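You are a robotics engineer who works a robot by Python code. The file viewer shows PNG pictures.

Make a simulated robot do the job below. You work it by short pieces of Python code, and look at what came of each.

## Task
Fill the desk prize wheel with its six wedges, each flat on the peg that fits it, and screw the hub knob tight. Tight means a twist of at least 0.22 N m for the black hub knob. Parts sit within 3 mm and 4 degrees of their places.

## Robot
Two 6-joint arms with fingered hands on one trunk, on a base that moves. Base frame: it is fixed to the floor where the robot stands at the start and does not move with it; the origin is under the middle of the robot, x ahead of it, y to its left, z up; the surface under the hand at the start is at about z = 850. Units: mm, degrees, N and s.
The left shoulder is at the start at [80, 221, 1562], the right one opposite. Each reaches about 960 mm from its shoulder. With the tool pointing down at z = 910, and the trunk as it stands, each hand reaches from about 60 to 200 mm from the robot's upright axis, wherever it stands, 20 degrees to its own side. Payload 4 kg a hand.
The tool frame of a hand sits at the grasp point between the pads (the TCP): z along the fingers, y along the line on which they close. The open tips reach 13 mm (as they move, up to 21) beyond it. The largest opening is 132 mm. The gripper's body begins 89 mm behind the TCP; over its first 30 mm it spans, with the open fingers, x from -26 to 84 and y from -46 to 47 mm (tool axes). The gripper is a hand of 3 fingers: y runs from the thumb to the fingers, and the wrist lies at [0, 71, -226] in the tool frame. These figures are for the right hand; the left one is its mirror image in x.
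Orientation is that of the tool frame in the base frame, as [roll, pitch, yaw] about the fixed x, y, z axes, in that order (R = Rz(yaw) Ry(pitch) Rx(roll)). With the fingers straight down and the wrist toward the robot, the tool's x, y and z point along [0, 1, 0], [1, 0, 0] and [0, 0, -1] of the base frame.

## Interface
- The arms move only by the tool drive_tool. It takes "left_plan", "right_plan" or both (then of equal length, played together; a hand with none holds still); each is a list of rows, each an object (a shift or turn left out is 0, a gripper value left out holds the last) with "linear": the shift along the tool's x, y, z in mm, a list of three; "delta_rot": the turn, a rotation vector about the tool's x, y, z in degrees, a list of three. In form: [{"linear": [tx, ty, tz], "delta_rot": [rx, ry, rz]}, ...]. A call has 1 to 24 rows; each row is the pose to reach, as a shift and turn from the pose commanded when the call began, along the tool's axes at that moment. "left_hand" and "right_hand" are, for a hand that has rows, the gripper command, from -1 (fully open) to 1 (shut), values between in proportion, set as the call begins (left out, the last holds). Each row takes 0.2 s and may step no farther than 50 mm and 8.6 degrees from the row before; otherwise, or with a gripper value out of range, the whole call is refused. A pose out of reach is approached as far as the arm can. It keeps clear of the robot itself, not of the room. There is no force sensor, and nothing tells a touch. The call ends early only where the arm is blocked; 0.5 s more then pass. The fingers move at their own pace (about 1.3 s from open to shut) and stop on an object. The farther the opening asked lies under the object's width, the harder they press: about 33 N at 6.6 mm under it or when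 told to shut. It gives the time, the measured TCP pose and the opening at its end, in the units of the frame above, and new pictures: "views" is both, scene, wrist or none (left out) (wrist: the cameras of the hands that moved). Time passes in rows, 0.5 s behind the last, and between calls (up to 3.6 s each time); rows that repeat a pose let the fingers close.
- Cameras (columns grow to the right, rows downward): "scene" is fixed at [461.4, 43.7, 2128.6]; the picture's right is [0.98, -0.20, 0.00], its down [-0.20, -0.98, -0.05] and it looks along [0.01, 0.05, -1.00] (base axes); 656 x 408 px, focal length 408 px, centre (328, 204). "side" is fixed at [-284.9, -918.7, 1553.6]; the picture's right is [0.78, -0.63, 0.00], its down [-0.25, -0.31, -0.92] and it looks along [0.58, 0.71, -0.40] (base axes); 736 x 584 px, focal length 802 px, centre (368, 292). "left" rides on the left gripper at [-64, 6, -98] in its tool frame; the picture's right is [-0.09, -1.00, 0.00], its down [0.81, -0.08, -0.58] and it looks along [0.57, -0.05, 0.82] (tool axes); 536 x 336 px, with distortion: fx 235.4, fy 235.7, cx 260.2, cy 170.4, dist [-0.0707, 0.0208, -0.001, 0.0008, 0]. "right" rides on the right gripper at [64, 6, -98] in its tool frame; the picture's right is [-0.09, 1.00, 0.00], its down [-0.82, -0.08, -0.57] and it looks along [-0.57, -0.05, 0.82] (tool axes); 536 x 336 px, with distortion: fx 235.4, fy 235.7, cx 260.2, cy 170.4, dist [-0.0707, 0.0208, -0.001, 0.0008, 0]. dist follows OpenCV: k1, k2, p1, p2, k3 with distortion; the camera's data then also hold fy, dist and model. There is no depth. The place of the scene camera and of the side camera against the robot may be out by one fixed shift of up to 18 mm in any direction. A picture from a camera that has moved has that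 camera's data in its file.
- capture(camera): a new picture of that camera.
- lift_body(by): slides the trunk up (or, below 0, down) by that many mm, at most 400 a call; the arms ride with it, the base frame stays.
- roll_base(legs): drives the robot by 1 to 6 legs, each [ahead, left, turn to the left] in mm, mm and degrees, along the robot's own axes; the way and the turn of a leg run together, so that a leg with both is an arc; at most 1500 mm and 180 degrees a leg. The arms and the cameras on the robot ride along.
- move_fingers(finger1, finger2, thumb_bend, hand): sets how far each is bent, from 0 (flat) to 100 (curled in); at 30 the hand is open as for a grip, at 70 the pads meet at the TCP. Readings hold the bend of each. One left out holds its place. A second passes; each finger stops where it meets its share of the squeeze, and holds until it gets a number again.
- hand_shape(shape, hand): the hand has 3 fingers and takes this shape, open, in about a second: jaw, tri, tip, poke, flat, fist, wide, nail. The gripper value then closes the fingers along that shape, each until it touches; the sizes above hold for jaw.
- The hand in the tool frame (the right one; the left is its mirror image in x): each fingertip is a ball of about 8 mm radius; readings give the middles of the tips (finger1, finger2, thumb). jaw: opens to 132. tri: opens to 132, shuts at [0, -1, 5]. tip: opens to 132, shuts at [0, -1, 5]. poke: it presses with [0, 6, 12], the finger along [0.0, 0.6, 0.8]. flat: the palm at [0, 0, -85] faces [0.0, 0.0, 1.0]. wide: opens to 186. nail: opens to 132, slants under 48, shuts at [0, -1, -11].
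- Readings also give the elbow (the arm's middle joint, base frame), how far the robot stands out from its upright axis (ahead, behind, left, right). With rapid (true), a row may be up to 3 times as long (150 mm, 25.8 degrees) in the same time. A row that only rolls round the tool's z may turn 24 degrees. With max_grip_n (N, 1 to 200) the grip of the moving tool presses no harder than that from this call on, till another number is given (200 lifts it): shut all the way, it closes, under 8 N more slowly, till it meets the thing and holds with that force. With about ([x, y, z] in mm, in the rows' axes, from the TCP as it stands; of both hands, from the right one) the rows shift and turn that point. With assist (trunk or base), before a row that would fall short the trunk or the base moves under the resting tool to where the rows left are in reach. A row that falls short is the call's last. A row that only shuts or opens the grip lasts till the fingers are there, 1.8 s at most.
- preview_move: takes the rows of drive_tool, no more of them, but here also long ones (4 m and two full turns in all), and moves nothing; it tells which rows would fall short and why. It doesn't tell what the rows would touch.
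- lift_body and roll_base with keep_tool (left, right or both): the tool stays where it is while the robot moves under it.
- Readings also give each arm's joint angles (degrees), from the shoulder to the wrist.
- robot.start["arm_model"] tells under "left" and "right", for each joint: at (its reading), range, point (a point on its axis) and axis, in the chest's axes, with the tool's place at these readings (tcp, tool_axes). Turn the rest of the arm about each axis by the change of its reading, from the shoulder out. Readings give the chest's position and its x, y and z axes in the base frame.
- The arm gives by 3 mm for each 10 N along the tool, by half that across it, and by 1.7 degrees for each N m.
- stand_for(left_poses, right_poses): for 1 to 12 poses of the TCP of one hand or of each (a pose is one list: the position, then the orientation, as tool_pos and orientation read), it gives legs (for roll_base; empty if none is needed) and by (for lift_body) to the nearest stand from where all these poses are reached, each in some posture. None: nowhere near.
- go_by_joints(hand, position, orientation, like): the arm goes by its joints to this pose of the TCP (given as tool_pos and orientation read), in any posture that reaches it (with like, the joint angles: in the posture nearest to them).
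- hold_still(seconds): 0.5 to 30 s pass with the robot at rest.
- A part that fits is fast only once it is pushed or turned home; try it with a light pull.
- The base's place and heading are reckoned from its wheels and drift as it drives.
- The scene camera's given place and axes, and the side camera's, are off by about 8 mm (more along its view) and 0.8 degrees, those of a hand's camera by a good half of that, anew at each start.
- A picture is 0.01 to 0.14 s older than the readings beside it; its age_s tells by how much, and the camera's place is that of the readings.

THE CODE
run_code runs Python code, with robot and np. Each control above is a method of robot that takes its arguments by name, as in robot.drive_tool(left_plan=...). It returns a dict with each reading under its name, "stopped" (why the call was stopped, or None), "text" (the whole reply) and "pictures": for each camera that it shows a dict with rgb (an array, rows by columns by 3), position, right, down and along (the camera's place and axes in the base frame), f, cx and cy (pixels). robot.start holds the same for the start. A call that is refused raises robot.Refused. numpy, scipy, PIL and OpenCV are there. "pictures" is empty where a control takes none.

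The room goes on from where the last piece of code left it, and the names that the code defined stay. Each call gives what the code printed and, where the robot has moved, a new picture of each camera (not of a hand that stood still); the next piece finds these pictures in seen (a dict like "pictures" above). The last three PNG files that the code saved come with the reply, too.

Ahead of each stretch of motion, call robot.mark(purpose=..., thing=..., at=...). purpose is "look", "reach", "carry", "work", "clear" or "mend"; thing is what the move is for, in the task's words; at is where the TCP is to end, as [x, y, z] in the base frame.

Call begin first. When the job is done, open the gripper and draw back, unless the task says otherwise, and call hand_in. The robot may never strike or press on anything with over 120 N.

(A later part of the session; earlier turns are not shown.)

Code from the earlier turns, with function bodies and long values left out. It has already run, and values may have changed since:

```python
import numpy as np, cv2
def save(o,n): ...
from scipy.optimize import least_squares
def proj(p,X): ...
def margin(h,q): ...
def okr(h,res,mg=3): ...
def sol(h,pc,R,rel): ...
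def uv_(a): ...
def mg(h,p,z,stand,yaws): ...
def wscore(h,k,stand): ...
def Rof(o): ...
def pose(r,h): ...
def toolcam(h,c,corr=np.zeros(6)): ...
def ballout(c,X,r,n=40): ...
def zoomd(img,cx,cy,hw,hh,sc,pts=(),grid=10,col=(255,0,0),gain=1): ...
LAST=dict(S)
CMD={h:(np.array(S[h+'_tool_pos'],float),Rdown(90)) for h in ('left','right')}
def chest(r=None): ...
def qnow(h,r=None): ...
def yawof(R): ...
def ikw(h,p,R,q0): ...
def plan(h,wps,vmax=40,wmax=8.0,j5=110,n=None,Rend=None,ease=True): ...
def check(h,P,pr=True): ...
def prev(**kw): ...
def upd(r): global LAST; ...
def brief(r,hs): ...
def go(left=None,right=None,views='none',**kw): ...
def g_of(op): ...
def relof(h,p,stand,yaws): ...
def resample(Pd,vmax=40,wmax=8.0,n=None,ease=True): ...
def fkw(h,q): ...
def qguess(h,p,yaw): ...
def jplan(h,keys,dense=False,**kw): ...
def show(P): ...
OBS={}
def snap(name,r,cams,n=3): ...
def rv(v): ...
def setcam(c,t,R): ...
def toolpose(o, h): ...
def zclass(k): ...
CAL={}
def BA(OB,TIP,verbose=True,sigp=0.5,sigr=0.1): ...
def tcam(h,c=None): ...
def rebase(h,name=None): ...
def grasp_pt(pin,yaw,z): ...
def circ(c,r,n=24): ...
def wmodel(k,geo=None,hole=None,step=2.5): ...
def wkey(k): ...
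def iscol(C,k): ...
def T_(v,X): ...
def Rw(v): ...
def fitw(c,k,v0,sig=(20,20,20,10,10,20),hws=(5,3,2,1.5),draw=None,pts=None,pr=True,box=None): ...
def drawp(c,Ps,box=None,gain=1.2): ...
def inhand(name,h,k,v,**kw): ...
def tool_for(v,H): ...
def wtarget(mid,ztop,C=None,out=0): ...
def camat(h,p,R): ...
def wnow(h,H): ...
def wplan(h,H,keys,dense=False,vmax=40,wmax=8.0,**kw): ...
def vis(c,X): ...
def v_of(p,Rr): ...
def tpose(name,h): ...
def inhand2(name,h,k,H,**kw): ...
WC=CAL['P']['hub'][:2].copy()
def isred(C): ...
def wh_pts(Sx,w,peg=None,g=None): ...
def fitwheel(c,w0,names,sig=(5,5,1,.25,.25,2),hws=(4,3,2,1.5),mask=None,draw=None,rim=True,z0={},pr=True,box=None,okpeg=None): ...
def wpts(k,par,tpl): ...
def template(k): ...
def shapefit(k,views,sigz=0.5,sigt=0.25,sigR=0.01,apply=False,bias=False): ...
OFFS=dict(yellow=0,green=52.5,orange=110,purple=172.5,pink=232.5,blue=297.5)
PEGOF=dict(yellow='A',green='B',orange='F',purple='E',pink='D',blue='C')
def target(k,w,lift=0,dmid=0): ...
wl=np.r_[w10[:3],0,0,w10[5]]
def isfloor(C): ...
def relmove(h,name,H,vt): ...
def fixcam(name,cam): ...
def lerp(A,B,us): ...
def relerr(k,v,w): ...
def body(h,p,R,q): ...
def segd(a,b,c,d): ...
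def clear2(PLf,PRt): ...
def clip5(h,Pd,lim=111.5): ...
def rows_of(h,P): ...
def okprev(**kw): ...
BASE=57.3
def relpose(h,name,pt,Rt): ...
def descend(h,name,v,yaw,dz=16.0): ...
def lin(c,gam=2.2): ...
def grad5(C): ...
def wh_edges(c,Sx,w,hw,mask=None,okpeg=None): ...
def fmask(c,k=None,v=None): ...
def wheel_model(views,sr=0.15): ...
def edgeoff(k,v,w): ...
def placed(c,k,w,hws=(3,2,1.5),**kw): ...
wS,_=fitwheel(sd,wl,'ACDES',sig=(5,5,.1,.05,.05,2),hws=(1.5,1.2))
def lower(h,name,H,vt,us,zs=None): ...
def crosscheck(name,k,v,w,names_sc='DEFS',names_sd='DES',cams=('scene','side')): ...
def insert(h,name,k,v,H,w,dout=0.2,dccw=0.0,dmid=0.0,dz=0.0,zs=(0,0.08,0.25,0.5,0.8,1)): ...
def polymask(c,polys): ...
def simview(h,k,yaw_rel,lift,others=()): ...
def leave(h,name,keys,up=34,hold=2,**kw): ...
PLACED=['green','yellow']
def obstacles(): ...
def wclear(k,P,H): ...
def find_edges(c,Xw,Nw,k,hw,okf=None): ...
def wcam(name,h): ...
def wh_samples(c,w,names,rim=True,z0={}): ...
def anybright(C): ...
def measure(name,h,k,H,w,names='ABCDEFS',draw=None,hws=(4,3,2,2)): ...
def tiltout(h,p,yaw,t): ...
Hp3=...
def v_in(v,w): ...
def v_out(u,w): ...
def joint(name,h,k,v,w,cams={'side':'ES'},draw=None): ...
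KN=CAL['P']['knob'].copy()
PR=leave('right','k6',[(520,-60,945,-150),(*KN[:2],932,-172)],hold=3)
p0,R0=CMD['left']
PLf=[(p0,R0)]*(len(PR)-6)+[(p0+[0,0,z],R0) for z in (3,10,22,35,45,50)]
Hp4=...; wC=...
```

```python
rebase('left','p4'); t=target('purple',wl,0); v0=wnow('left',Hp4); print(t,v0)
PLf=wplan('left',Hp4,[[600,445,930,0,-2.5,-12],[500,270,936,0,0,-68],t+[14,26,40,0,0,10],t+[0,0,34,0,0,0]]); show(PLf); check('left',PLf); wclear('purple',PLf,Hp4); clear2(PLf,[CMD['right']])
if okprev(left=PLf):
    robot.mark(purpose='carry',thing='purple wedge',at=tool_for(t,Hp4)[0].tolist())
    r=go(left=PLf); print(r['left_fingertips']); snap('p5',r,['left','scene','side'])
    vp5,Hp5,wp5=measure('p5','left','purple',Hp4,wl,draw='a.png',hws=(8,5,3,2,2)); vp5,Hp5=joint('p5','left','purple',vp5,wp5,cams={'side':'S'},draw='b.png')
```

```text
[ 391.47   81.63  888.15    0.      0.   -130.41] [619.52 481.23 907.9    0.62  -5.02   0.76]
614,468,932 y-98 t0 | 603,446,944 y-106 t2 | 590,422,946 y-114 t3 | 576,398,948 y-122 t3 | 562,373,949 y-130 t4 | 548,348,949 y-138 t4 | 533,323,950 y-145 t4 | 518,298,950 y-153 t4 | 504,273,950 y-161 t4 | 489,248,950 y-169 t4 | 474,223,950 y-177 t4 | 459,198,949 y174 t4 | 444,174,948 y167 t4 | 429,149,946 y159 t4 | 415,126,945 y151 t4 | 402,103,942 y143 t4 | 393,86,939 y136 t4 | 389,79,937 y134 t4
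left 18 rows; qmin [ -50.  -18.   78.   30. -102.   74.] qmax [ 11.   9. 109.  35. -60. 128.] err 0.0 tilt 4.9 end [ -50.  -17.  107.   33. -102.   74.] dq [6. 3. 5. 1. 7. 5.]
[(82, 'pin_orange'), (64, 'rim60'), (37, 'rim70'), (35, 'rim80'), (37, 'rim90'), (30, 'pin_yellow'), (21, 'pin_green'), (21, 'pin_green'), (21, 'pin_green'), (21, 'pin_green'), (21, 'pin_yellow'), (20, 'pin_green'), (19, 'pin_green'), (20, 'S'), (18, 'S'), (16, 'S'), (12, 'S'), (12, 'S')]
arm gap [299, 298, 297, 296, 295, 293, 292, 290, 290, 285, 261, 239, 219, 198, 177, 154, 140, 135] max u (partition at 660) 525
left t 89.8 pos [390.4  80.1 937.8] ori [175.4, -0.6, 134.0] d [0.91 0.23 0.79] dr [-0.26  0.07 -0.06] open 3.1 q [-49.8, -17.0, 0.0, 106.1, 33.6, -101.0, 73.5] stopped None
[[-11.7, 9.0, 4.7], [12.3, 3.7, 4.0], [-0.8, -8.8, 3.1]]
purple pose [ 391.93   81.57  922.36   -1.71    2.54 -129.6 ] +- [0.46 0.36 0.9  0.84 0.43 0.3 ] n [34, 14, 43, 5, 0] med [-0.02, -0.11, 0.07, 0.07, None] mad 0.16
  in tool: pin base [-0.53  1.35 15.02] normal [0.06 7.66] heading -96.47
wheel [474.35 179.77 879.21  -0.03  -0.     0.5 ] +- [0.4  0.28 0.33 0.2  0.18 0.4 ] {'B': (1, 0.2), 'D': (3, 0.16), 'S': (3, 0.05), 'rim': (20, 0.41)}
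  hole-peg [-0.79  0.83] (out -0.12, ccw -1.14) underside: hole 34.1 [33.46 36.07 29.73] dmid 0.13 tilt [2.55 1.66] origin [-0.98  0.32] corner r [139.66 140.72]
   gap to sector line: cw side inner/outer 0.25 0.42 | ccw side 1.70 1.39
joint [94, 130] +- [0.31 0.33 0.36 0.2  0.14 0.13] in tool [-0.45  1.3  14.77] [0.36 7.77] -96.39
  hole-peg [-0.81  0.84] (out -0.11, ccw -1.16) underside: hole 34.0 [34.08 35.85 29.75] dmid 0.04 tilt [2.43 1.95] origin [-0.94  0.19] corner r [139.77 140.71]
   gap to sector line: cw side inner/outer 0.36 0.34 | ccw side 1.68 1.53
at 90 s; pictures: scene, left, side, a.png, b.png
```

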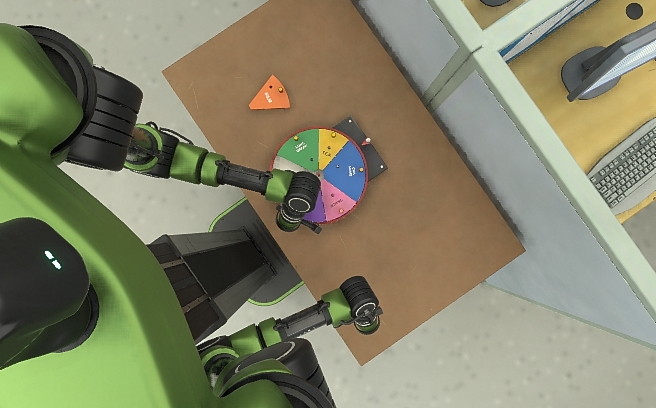

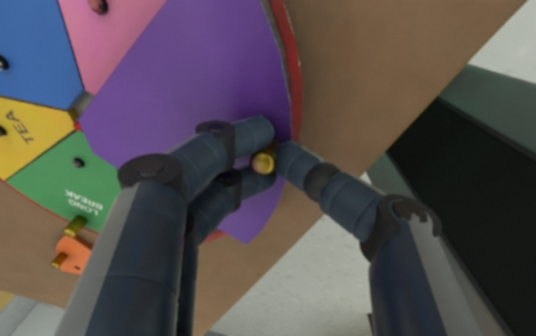

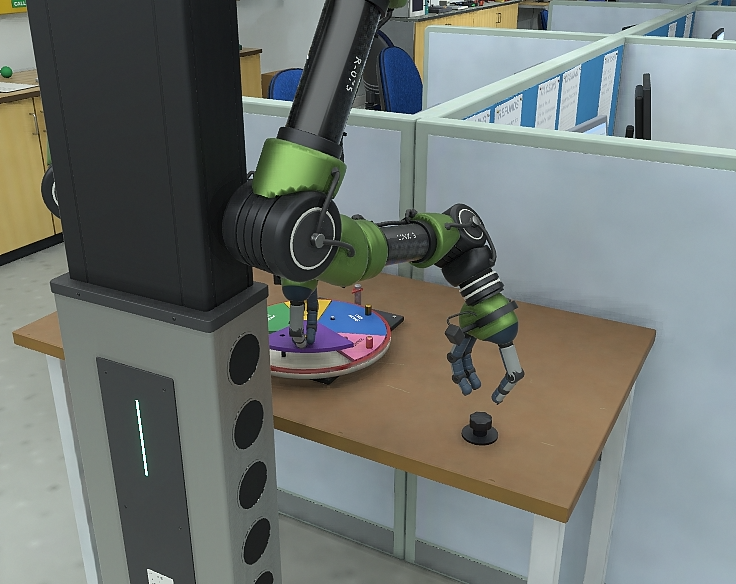

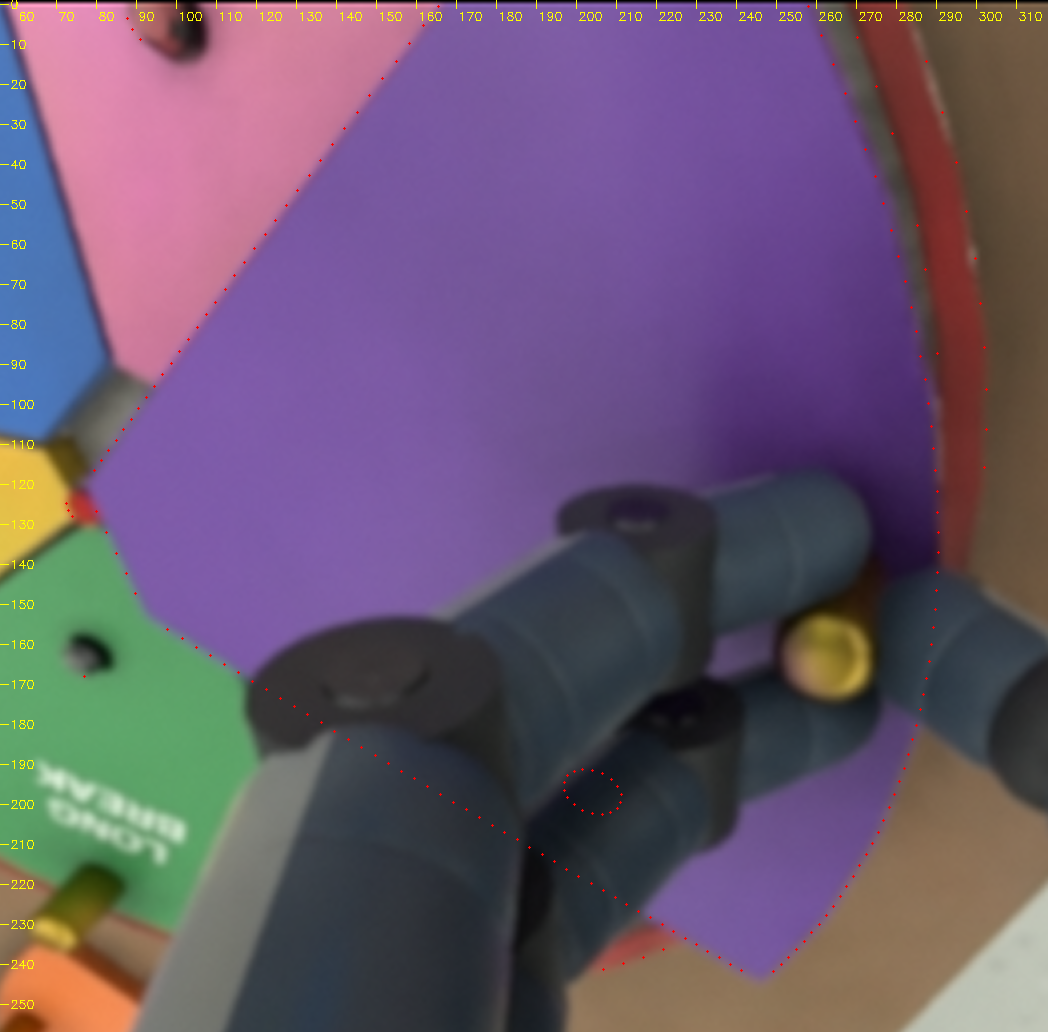

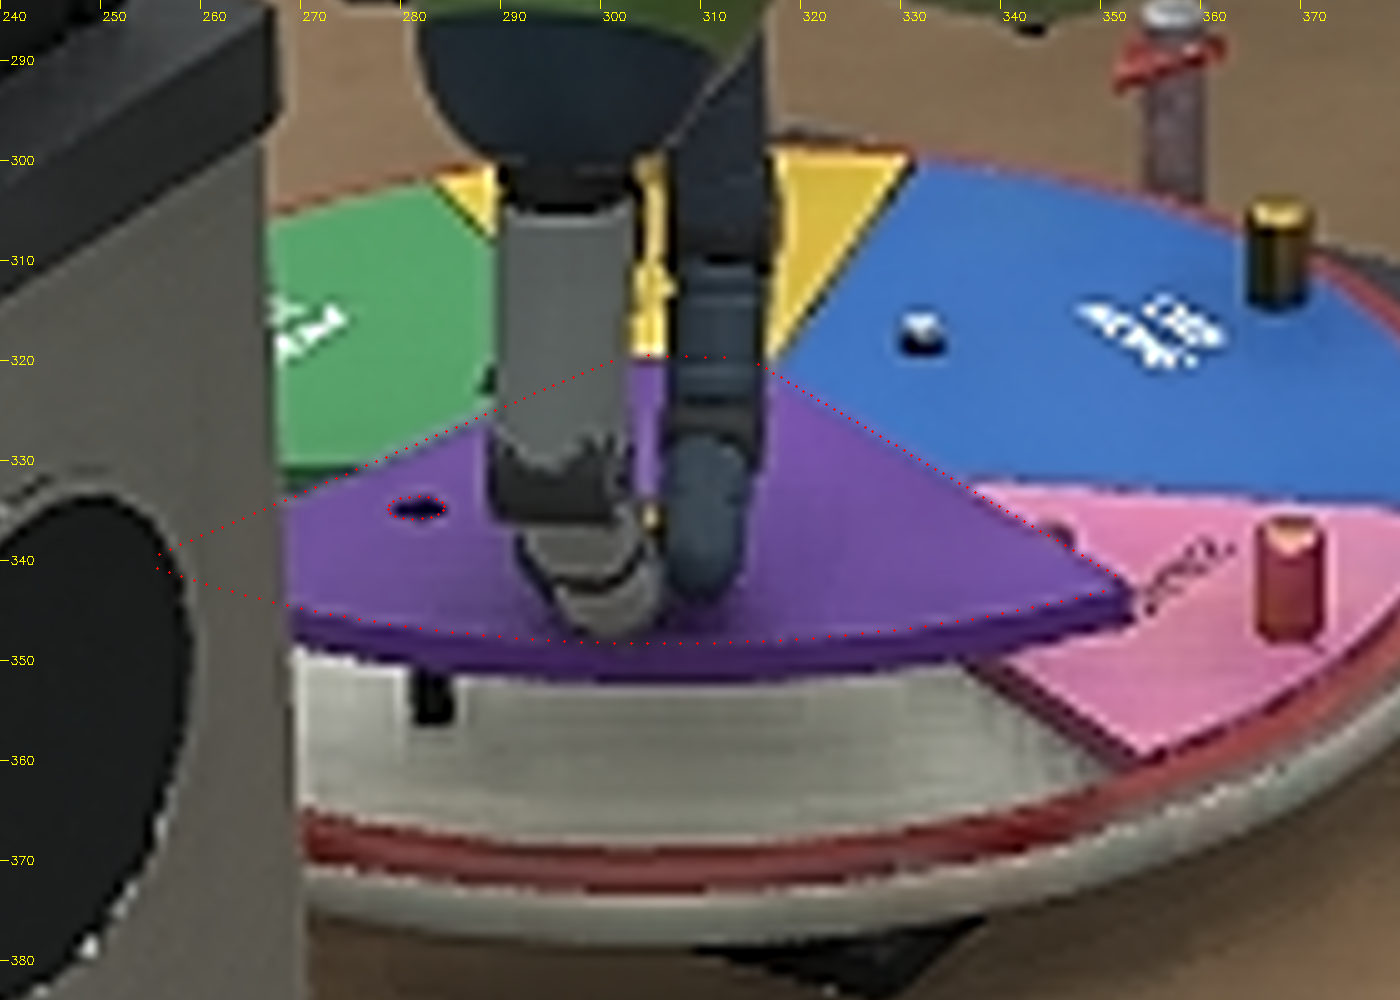

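```python
W00=np.zeros(6)
def upose(k,out,ccw,dm):
    t=target(k,W00,0,dm); m=BASE+OFFS[k]; t[:2]+=out*uv_(m)+ccw*uv_(m+90); return t
UP=dict(green=upose('green',.3,.4,-.4),yellow=upose('yellow',-.2,0,0),blue=upose('blue',.4,-.5,-.2),pink=upose('pink',.3,.6,.15))
def fitwheel2(c,w0,names,mask,sig=(4,4,2,.2,.2,.3),hws=(4,3,2,2),pr=True):
    w=np.array(w0,float); w0=w.copy(); c2=dict(c); c2['mask']=mask; ks=list(UP); MM={k:wmodel(k) for k in ks}
    x=np.r_[w,np.zeros(3*len(ks))]
    def wp(x,i): u=UP[ks[i]].copy(); u[[0,1,5]]+=x[6+3*i:9+3*i]; return v_out(u,x[:6])
    for hw in hws:
        Sx,E,n=wh_edges(c,wh_samples(c,x[:6],names,True,PLACED),x[:6],hw,mask,anybright); sg=np.array([0.5 if s[0]=='rim' else 0.3 for s in Sx]); D=[]
        for i,k in enumerate(ks):
            X,N,Lb=MM[k]; v=wp(x,i); e,nn_,ok=find_edges(c2,T_(v,X),N@Rw(v).T,k,min(hw,3)); D.append((X[ok],e[ok],nn_[ok]))
        def f(x):
            r=[((proj(c,wh_pts(Sx,x[:6])[0])-E)*n).sum(1)/sg if len(Sx) else [],2*(x[:6]-w0)/sig,2*x[6:]/np.tile([.35,.35,.2],len(ks))]
            for i,(X,e,nn_) in enumerate(D):
                if len(X): r.append(((proj(c,T_(wp(x,i),X))-e)*nn_).sum(1)/0.5)
            return np.concatenate(r)
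        s=least_squares(f,x,loss='cauchy',f_scale=max(1.5,hw/1.5)); x=s.x
    sd=2*np.sqrt(np.diag(np.linalg.pinv(s.jac.T@s.jac)))
    if pr: print('wheel',x[:6],'+-',sd[:6],len(Sx),{k:len(d[0]) for k,d in zip(ks,D)},x[6:].reshape(-1,3).round(1).tolist())
    return x[:6],np.vstack([wh_pts(Sx,x[:6])[0]]+[T_(wp(x,i),d[0]) for i,d in enumerate(D)])
def measure(name,h,k,H,w,names='ABCDEFS',draw=None,hws=(4,3,2,2)):
    c=wcam(name,h); v,H=inhand2(name,h,k,H,hws=hws); m=fmask(c,k,v)|c.get('mask',False)
    w,XX=fitwheel2(c,w*[1,1,1,0,0,0]+[0,0,0,0,0,0.05],names.replace(PEGOF[k],''),m); relerr(k,v,w); edgeoff(k,v,w)
    if draw: save(drawp(c,[proj(c,XX),proj(c,T_(v,wmodel(k)[0]))],gain=1.2),draw)
    return v,H,w
vp5,Hp5,wp5=measure('p5','left','purple',Hp5,wl); vp5,Hp5=joint('p5','left','purple',vp5,wp5,cams={'side':'S'})
PLf=lower('left','p5',Hp5,target('purple',wp5*[1,1,1,0,0,1],15.5),(0.6,0.95,1),(0.3,0.75,1)); check('left',PLf)
if okprev(left=PLf):
    r=go(left=PLf); snap('p6',r,['left','scene','side'])
    vp6,Hp6,wp6=measure('p6','left','purple',Hp5,wp5,draw='a.png'); vp6,Hp6=joint('p6','left','purple',vp6,wp6,cams={'side':'S'},draw='b.png')
```

```text
purple pose [ 391.96   81.47  922.24   -1.57    2.57 -129.59] +- [0.48 0.38 0.93 0.88 0.44 0.31] n [34, 14, 41, 5, 0] med [-0.03, -0.13, 0.09, 0.06, None] mad 0.15
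  in tool: pin base [-0.62  1.3  15.14] normal [-0.06  7.59] heading -96.49
wheel [474.29 179.96 879.37  -0.07   0.01   0.07] +- [0.43 0.26 0.34 0.13 0.16 0.18] 24 {'green': 74, 'yellow': 75, 'blue': 48, 'pink': 28} [[1.7, 1.4, -0.9], [0.6, 0.3, 0.0], [0.8, 0.1, 0.0], [-0.6, 0.1, 0.0]]
  hole-peg [-0.42 -0.13] (out 0.37, ccw -0.23) underside: hole 33.9 [32.92 35.92 29.58] dmid 0.57 tilt [2.56 1.49] origin [-0.91  0.02] corner r [139.97 140.71]
   gap to sector line: cw side inner/outer 0.71 1.80 | ccw side 1.47 0.25
joint [94, 129] +- [0.29 0.28 0.31 0.19 0.14 0.13] in tool [-0.36  1.33 14.81] [0.23 7.75] -96.41
  hole-peg [-0.53  0.04] (out 0.31, ccw -0.44) underside: hole 33.9 [33.61 35.79 29.58] dmid 0.49 tilt [2.47 1.82] origin [-0.98  0.08] corner r [139.88 140.77]
   gap to sector line: cw side inner/outer 0.61 1.55 | ccw side 1.56 0.47
move [ -0.64  -0.62 -20.36] [ 1.88 -2.49 -0.47]
left 3 rows; qmin [-52. -17. 104.  31. -99.  73.] qmax [-51. -17. 106.  32. -97.  74.] err 0.0 tilt 7.9 end [-52. -17. 104.  31. -97.  73.] dq [1. 0. 1. 2. 2. 0.]
left t 91.0 pos [389.1  80.6 917.8] ori [172.2, 0.0, 133.5] d [0.25 1.35 1.15] dr [-0.36 -0.16 -0.11] open 3.1 q [-52.4, -17.6, 0.0, 103.7, 30.8, -96.0, 72.9] stopped None
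purple pose [ 391.35   82.79  903.27   -0.12    0.06 -130.09] +- [0.48 0.3  0.83 0.78 0.4  0.29] n [34, 14, 45, 5, 0] med [-0.01, -0.12, 0.03, 0.27, None] mad 0.13
  in tool: pin base [-0.54  1.33 15.07] normal [0.04 7.89] heading -96.46
wheel [474.61 179.71 880.42  -0.17  -0.27   0.1 ] +- [0.26 0.31 0.28 0.12 0.19 0.2 ] 33 {'green': 94, 'yellow': 59, 'blue': 37, 'pink': 31} [[1.8, 2.1, -1.2], [0.3, 0.9, 0.1], [0.6, 0.5, -0.1], [-0.9, 0.8, 0.0]]
  hole-peg [-0.71  1.52] (out -0.70, ccw -1.53) underside: hole 15.5 [14.98 15.81 15.05] dmid 0.01 tilt [ 0.33 -0.05] origin [-0.73  0.94] corner r [139.1  140.51]
   gap to sector line: cw side inner/outer -0.32 -0.30 | ccw side 1.52 1.49
joint [98, 127] +- [0.32 0.29 0.33 0.2  0.15 0.12] in tool [-0.36  1.3  14.69] [0.49 7.99] -96.32
  hole-peg [-0.76  1.61] (out -0.74, ccw -1.61) underside: hole 15.5 [15.95 15.5  15.2 ] dmid -0.13 tilt [0.1  0.35] origin [-0.67  0.82] corner r [139.22 140.49]
   gap to sector line: cw side inner/outer -0.23 -0.50 | ccw side 1.50 1.77
at 91 s; pictures: scene, left, side, a.png, b.png
```

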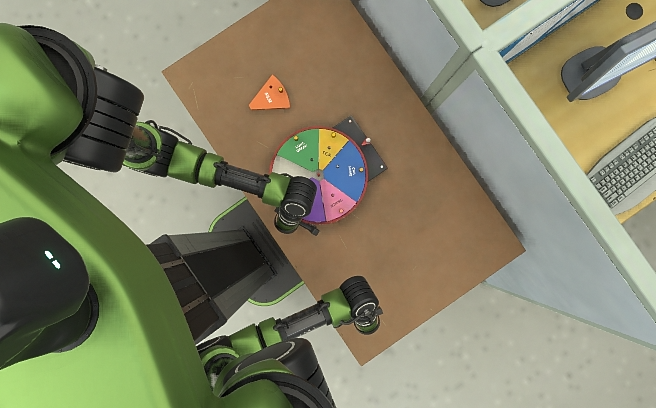

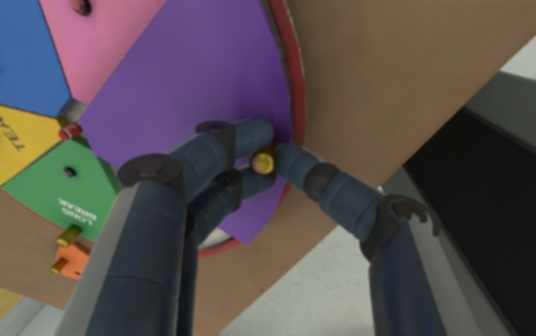

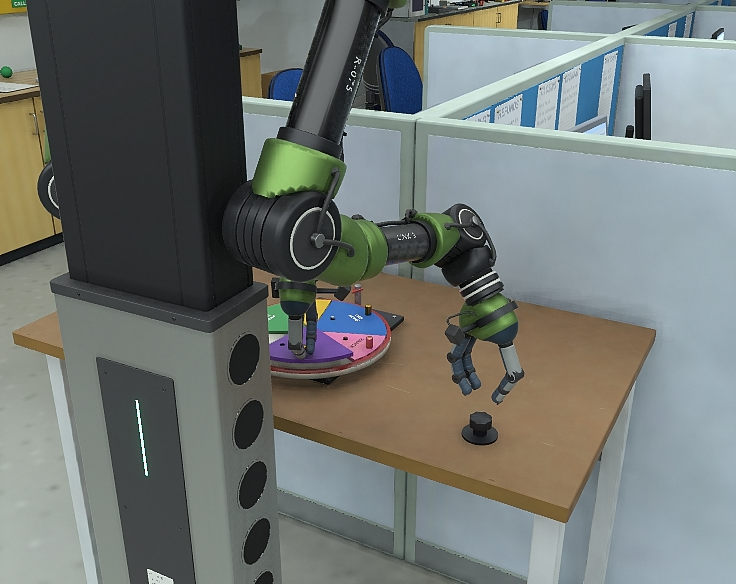

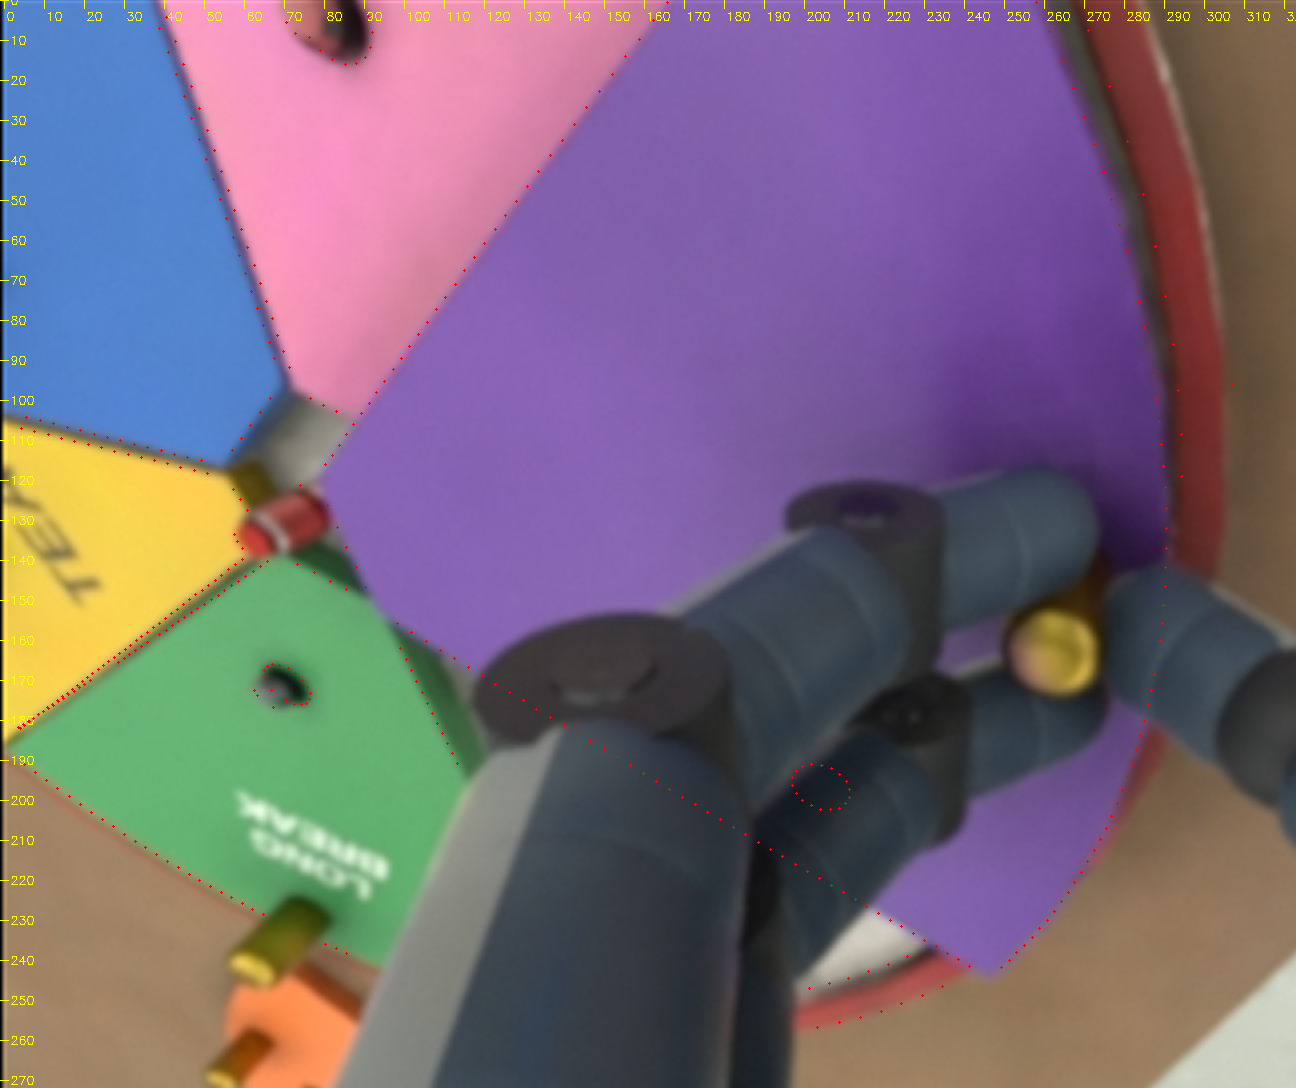

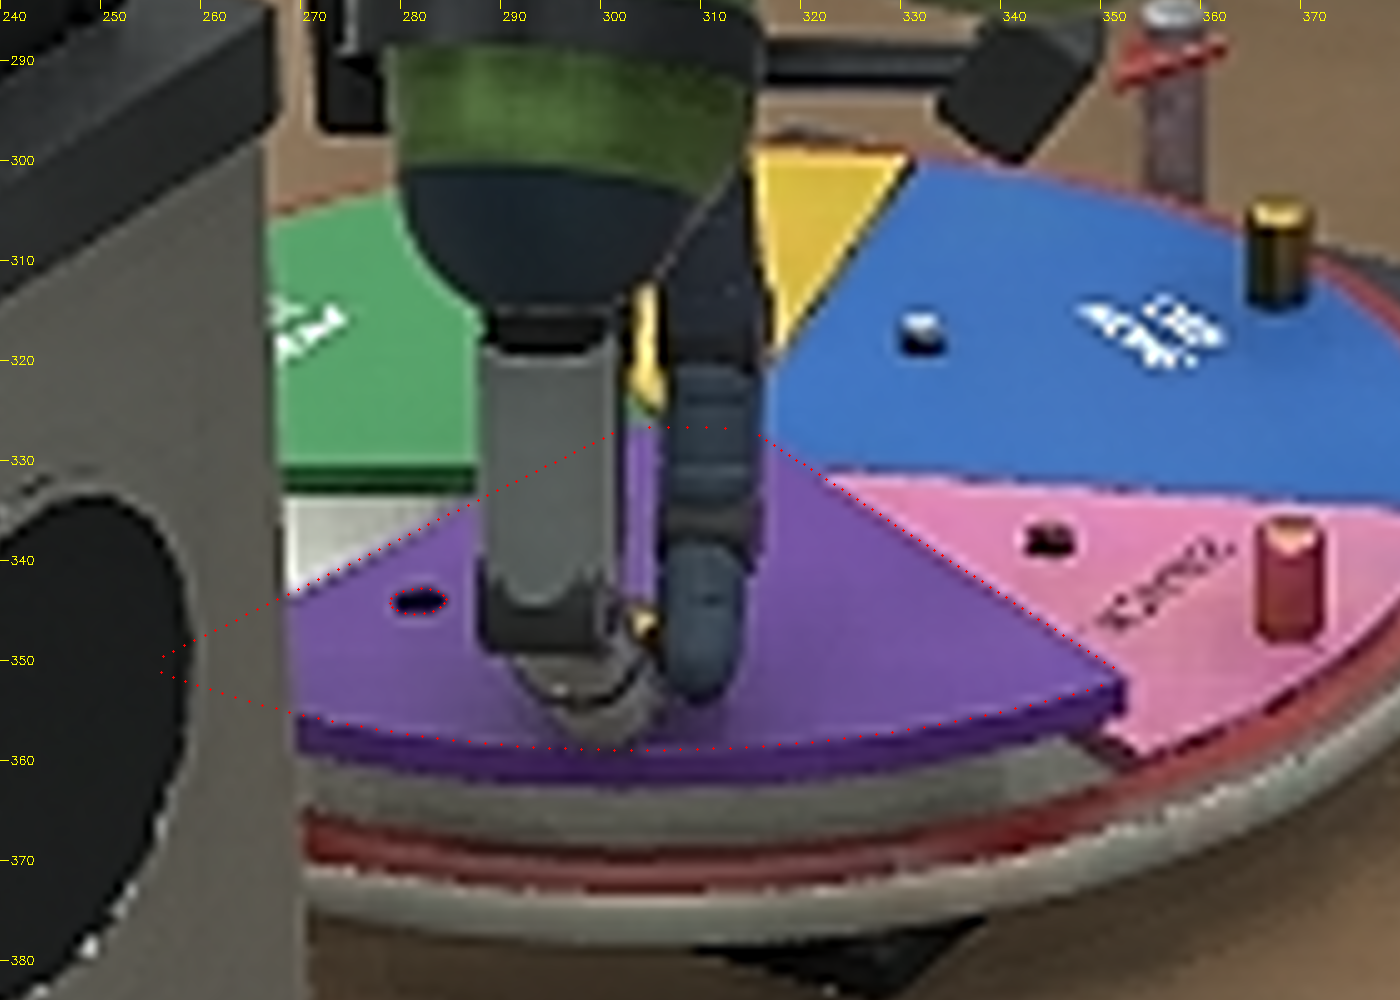

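```python
PLf=insert('left','p6','purple',vp6,Hp6,wp6*[1,1,1,0,0,1],dout=0.0,dccw=0.3,dz=0.2,zs=(0,0.08,0.25,0.5,0.8,1))
r=go(left=PLf); snap('p7',r,['left','scene','side']); print(r['left_fingertips'])
vp7,Hp7,wp7=measure('p7','left','purple',Hp6,wp6,draw='a.png',hws=(10,6,4,3,2,2)); vp7,Hp7=joint('p7','left','purple',vp7,wp7,cams={'side':'S'},draw='b.png')
```

```text
move [  1.28  -2.   -15.53] [0.52 0.17 0.13]
left t 92.6 pos [389.7  78.3 903.7] ori [171.8, -0.7, 133.5] d [-0.42  1.05  2.58] dr [-0.1  -0.14 -0.24] open 2.4 q [-53.2, -16.5, 0.0, 100.4, 30.0, -94.0, 72.8] stopped None
[[-11.7, 9.0, 4.7], [12.3, 3.7, 4.0], [-0.8, -8.8, 3.1]]
purple pose [ 392.53   81.05  889.84    0.38   -0.39 -129.8 ] +- [0.52 0.35 0.89 0.84 0.44 0.31] n [34, 14, 44, 5, 0] med [-0.02, -0.04, -0.04, 1.0, None] mad 0.12
  in tool: pin base [-0.35  1.66 13.9 ] normal [0.69 7.75] heading -96.75
wheel [473.99 180.46 879.77  -0.09   0.09   0.05] +- [0.15 0.33 0.22 0.09 0.15 0.15] 45 {'green': 85, 'yellow': 42, 'blue': 33, 'pink': 34} [[-0.0, 0.9, 0.1], [0.3, 0.4, 0.0], [0.9, 0.4, -0.0], [-0.3, 0.3, 0.0]]
  hole-peg [ 0.7  -1.03] (out 0.33, ccw 1.20) underside: hole 2.7 [2.6  2.4  3.62] dmid 0.35 tilt [-0.48 -0.46] origin [ 0.45 -1.1 ] corner r [141.07 139.81]
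   gap to sector line: cw side inner/outer 2.04 2.77 | ccw side 0.13 -0.62
joint [96, 132] +- [0.3  0.28 0.31 0.2  0.18 0.12] in tool [-0.78  1.61 14.42] [0.07 7.65] -96.9
  hole-peg [ 0.86 -1.34] (out 0.47, ccw 1.52) underside: hole 2.8 [1.23 2.81 3.3 ] dmid 0.50 tilt [-0.12 -0.98] origin [ 0.5  -1.18] corner r [141.14 139.79]
   gap to sector line: cw side inner/outer 2.18 3.24 | ccw side 0.02 -1.05
at 93 s; pictures: scene, left, side, a.png, b.png
```

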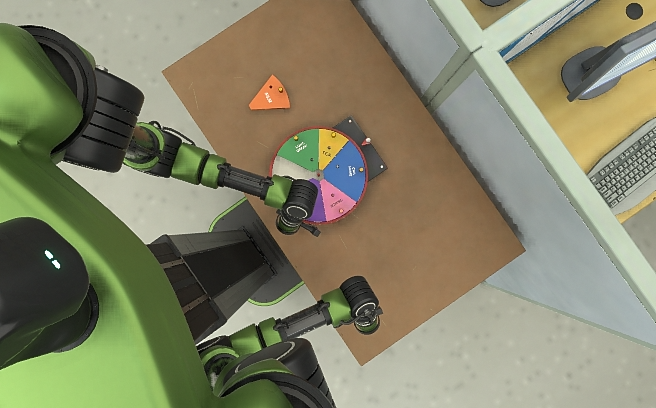

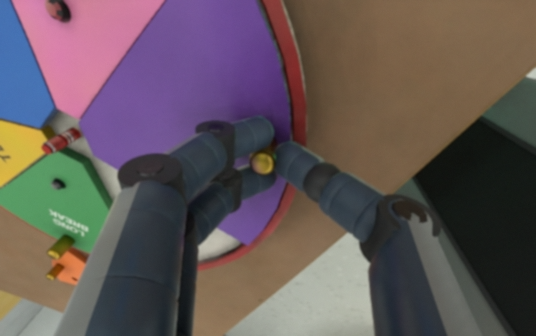

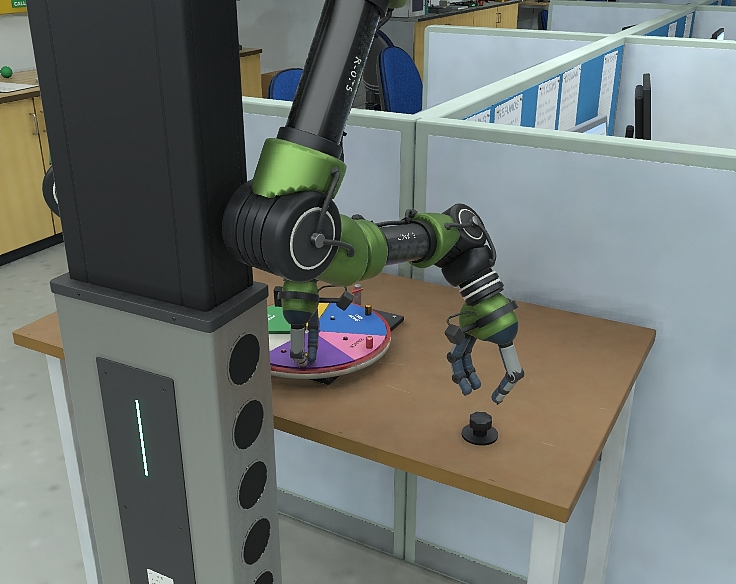

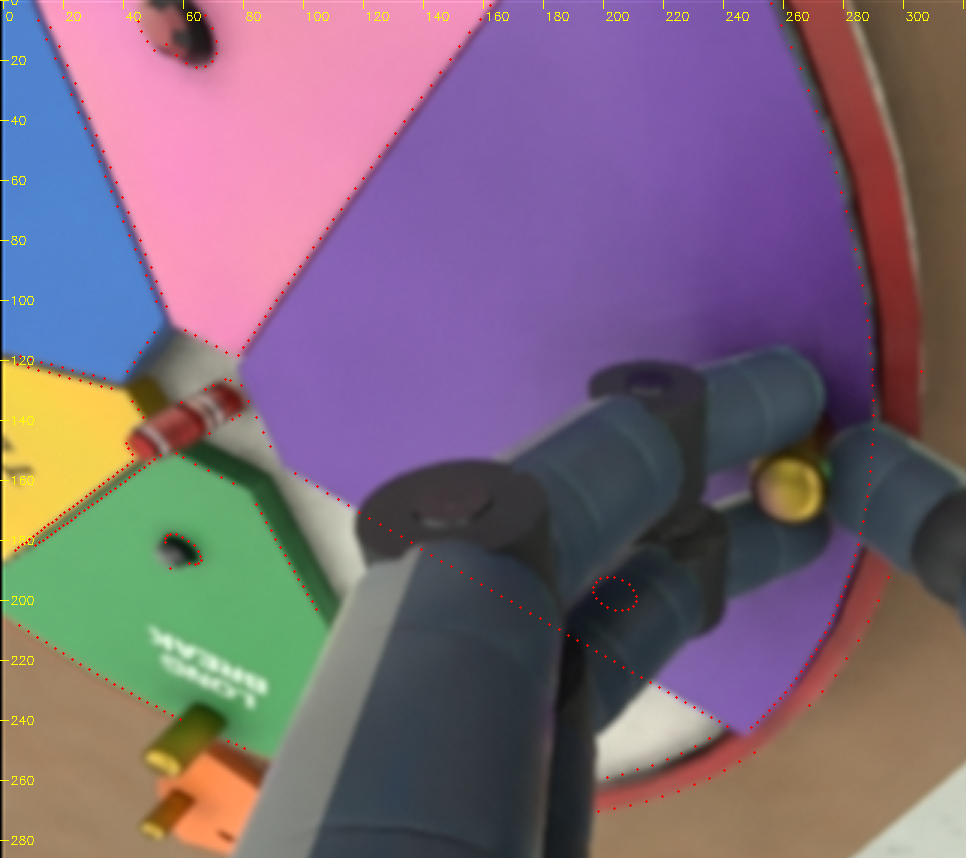

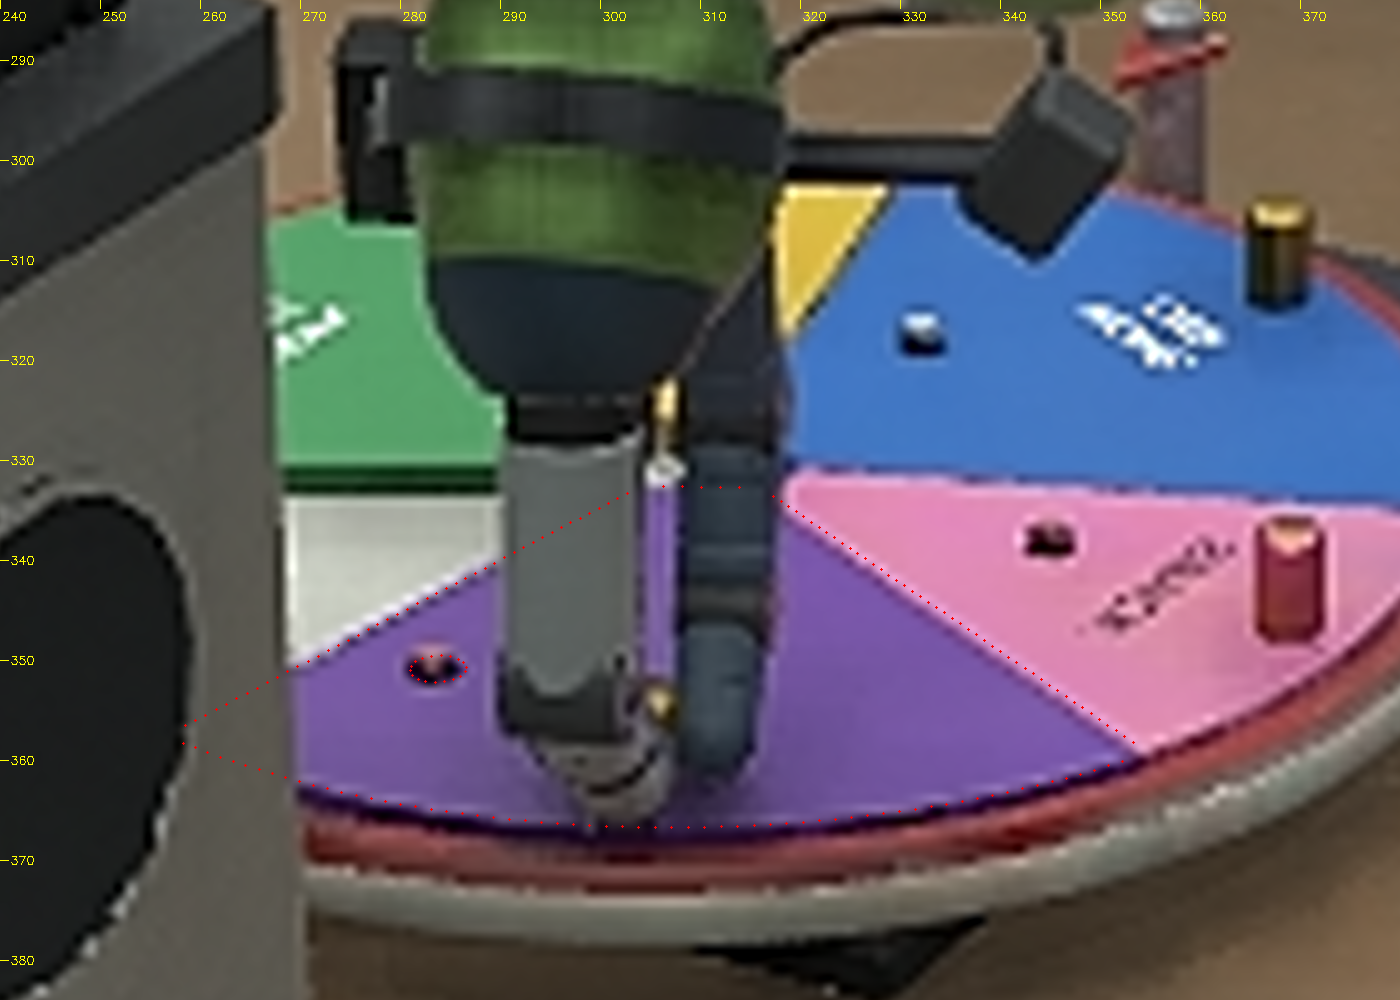

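```python
import inspect
print(OBS['p7'].keys())
c=wcam('p7','left'); save(zoomd(c,268,168,268,168,3,gain=1.2,grid=40),'a.png')
cs=fixcam('p7','side') if 'side' in OBS['p7'] else None
if cs is not None:
    u=proj(cs,wS[:3]); save(zoomd(cs,round(u[0]),round(u[1]),110,80,7,grid=20),'b.png')
print({k:v for k,v in LAST.items() if k not in('pictures','text')})
print(Hp7)
P=insert('left','p7','purple',vp7,Hp7,wp7*[1,1,1,0,0,1],dccw=0.4,zs=(0.3,0.7,1))
for p,R in P: print(p)
```

```text
dict_keys(['r', 'cmd', 'left', 'scene', 'side'])
{'stopped': None, 'time_s': 92.6, 'left_tool_pos': [389.7, 78.3, 903.7], 'left_orientation': [171.8, -0.7, 133.5], 'left_opening': 2.4, 'left_shape': 'jaw', 'left_bend': [69.0, 72.0, 69.0], 'left_fingertips': [[-11.7, 9.0, 4.7], [12.3, 3.7, 4.0], [-0.8, -8.8, 3.1]], 'left_joint angles': [-53.2, -16.5, 0.0, 100.4, 30.0, -94.0, 72.8], 'left_elbow': [129.0, 266.2, 1211.5], 'right_tool_pos': [513.1, -218.5, 933.4], 'right_orientation': [-179.7, 0.0, -171.7], 'right_opening': 29.7, 'right_shape': 'jaw', 'right_bend': [61.0, 61.0, 61.0], 'right_fingertips': [[12.2, 24.3, 4.9], [-12.5, 22.6, 5.1], [0.5, -23.7, 4.0]], 'right_joint angles': [13.6, -36.0, 0.0, 115.9, -40.7, -83.4, -82.1], 'right_elbow': [178.1, -204.7, 1253.8], 'trunk travel left (down, up)': [-834.0, 6.0], 'robot x, y, heading': [204.3, -1.4, 23.7], 'stands out': [306.0, 290.0, 350.0, 389.0], 'chest position': [203.5, -0.3, 1581.7], 'chest axes': [[0.9169, 0.3992, -0.0003], [-0.3992, 0.9169, 0.0001], [0.0003, 0.0, 1.0]], 'arm_model': {'left': {'at': [60.41, 32.44, 0.0, 62.25, -37.04, -112.23, -69.41], 'range': [[-107.0, 107.0], [-66.0, 124.0], [0.0, 0.0], [2.0, 147.0], [-164.0, 164.0], [-115.0, 115.0], [-172.0, 172.0]], 'point': [[75.2, 218.7, 104.2], [75.5, 218.8, 0.6], [105.6, 271.4, -94.2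], [191.5, 422.0, -294.9], [247.0, 519.6, -323.5], [361.4, 721.1, -303.9], [316.7, 721.2, -357.7]], 'axis': [[-0.0029, -0.0013, 1.0], [0.8695, -0.4939, 0.0019], [0.0, 0.0, 0.0], [0.8695, -0.4939, 0.0019], [-0.492, -0.8665, -0.0842], [0.7201, -0.3506, -0.5987], [0.639, -0.0011, 0.7692]], 'slides': [False, False, False, False, False, False, False], 'tcp': [291.8, 721.4, -529.8], 'tool_axes': [[-0.0002, 1.0, 0.0015], [1.0, 0.0002, 0.0049], [0.0049, 0.0015, -1.0]]}, 'right': {'at': [2.65, 46.84, 0.0, 29.05, -1.87, -115.76, -2.85], 'range': [[-107.0, 107.0], [-66.0, 124.0], [0.0, 0.0], [2.0, 147.0], [-164.0, 164.0], [-115.0, 115.0], [-172.0, 172.0]], 'point': [[75.2, -222.9, 103.7], [75.5, -222.8, 0.1], [157.7, -226.5, -76.7], [375.3, -236.4, -227.9], [472.3, -240.7, -291.2], [697.8, -251.1, -347.2], [653.0, -251.0, -401.1]], 'axis': [[0.0029, 0.0013, -1.0], [-0.0462, -0.9989, -0.0014], [0.0, 0.0, 0.0], [-0.0462, -0.9989, -0.0014], [0.9695, -0.0445, -0.2411], [-0.0383, -0.9988, 0.0303], [-0.6394, 0.0012, -0.7688]], 'slides': [False, False, False, False, False, False, False], 'tcp': [628.1, -250.7, -573.2], 'tool_axes': [[0.0, 1.0, 0.0015], [1.0, 0.0, 0.0044], [0.0044, 0.0015, -1.0]]}}, "right joints allow a turn about the tool's z of": [30.0, -10.0], "left joints allow a turn about the tool's z of": [40.0, -80.0]}
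(array([-0.78,  1.61, 14.42]), array([[-0.12, -0.99,  0.  ],
       [-0.98,  0.12,  0.13],
       [-0.13,  0.01, -0.99]]))
move [-1.22  1.12 -2.02] [-0.9   0.03 -0.51]
[389.15  78.14 900.52]
[388.9   78.37 899.71]
[388.9   78.37 899.11]
at 93 s; pictures: a.png, b.png
```

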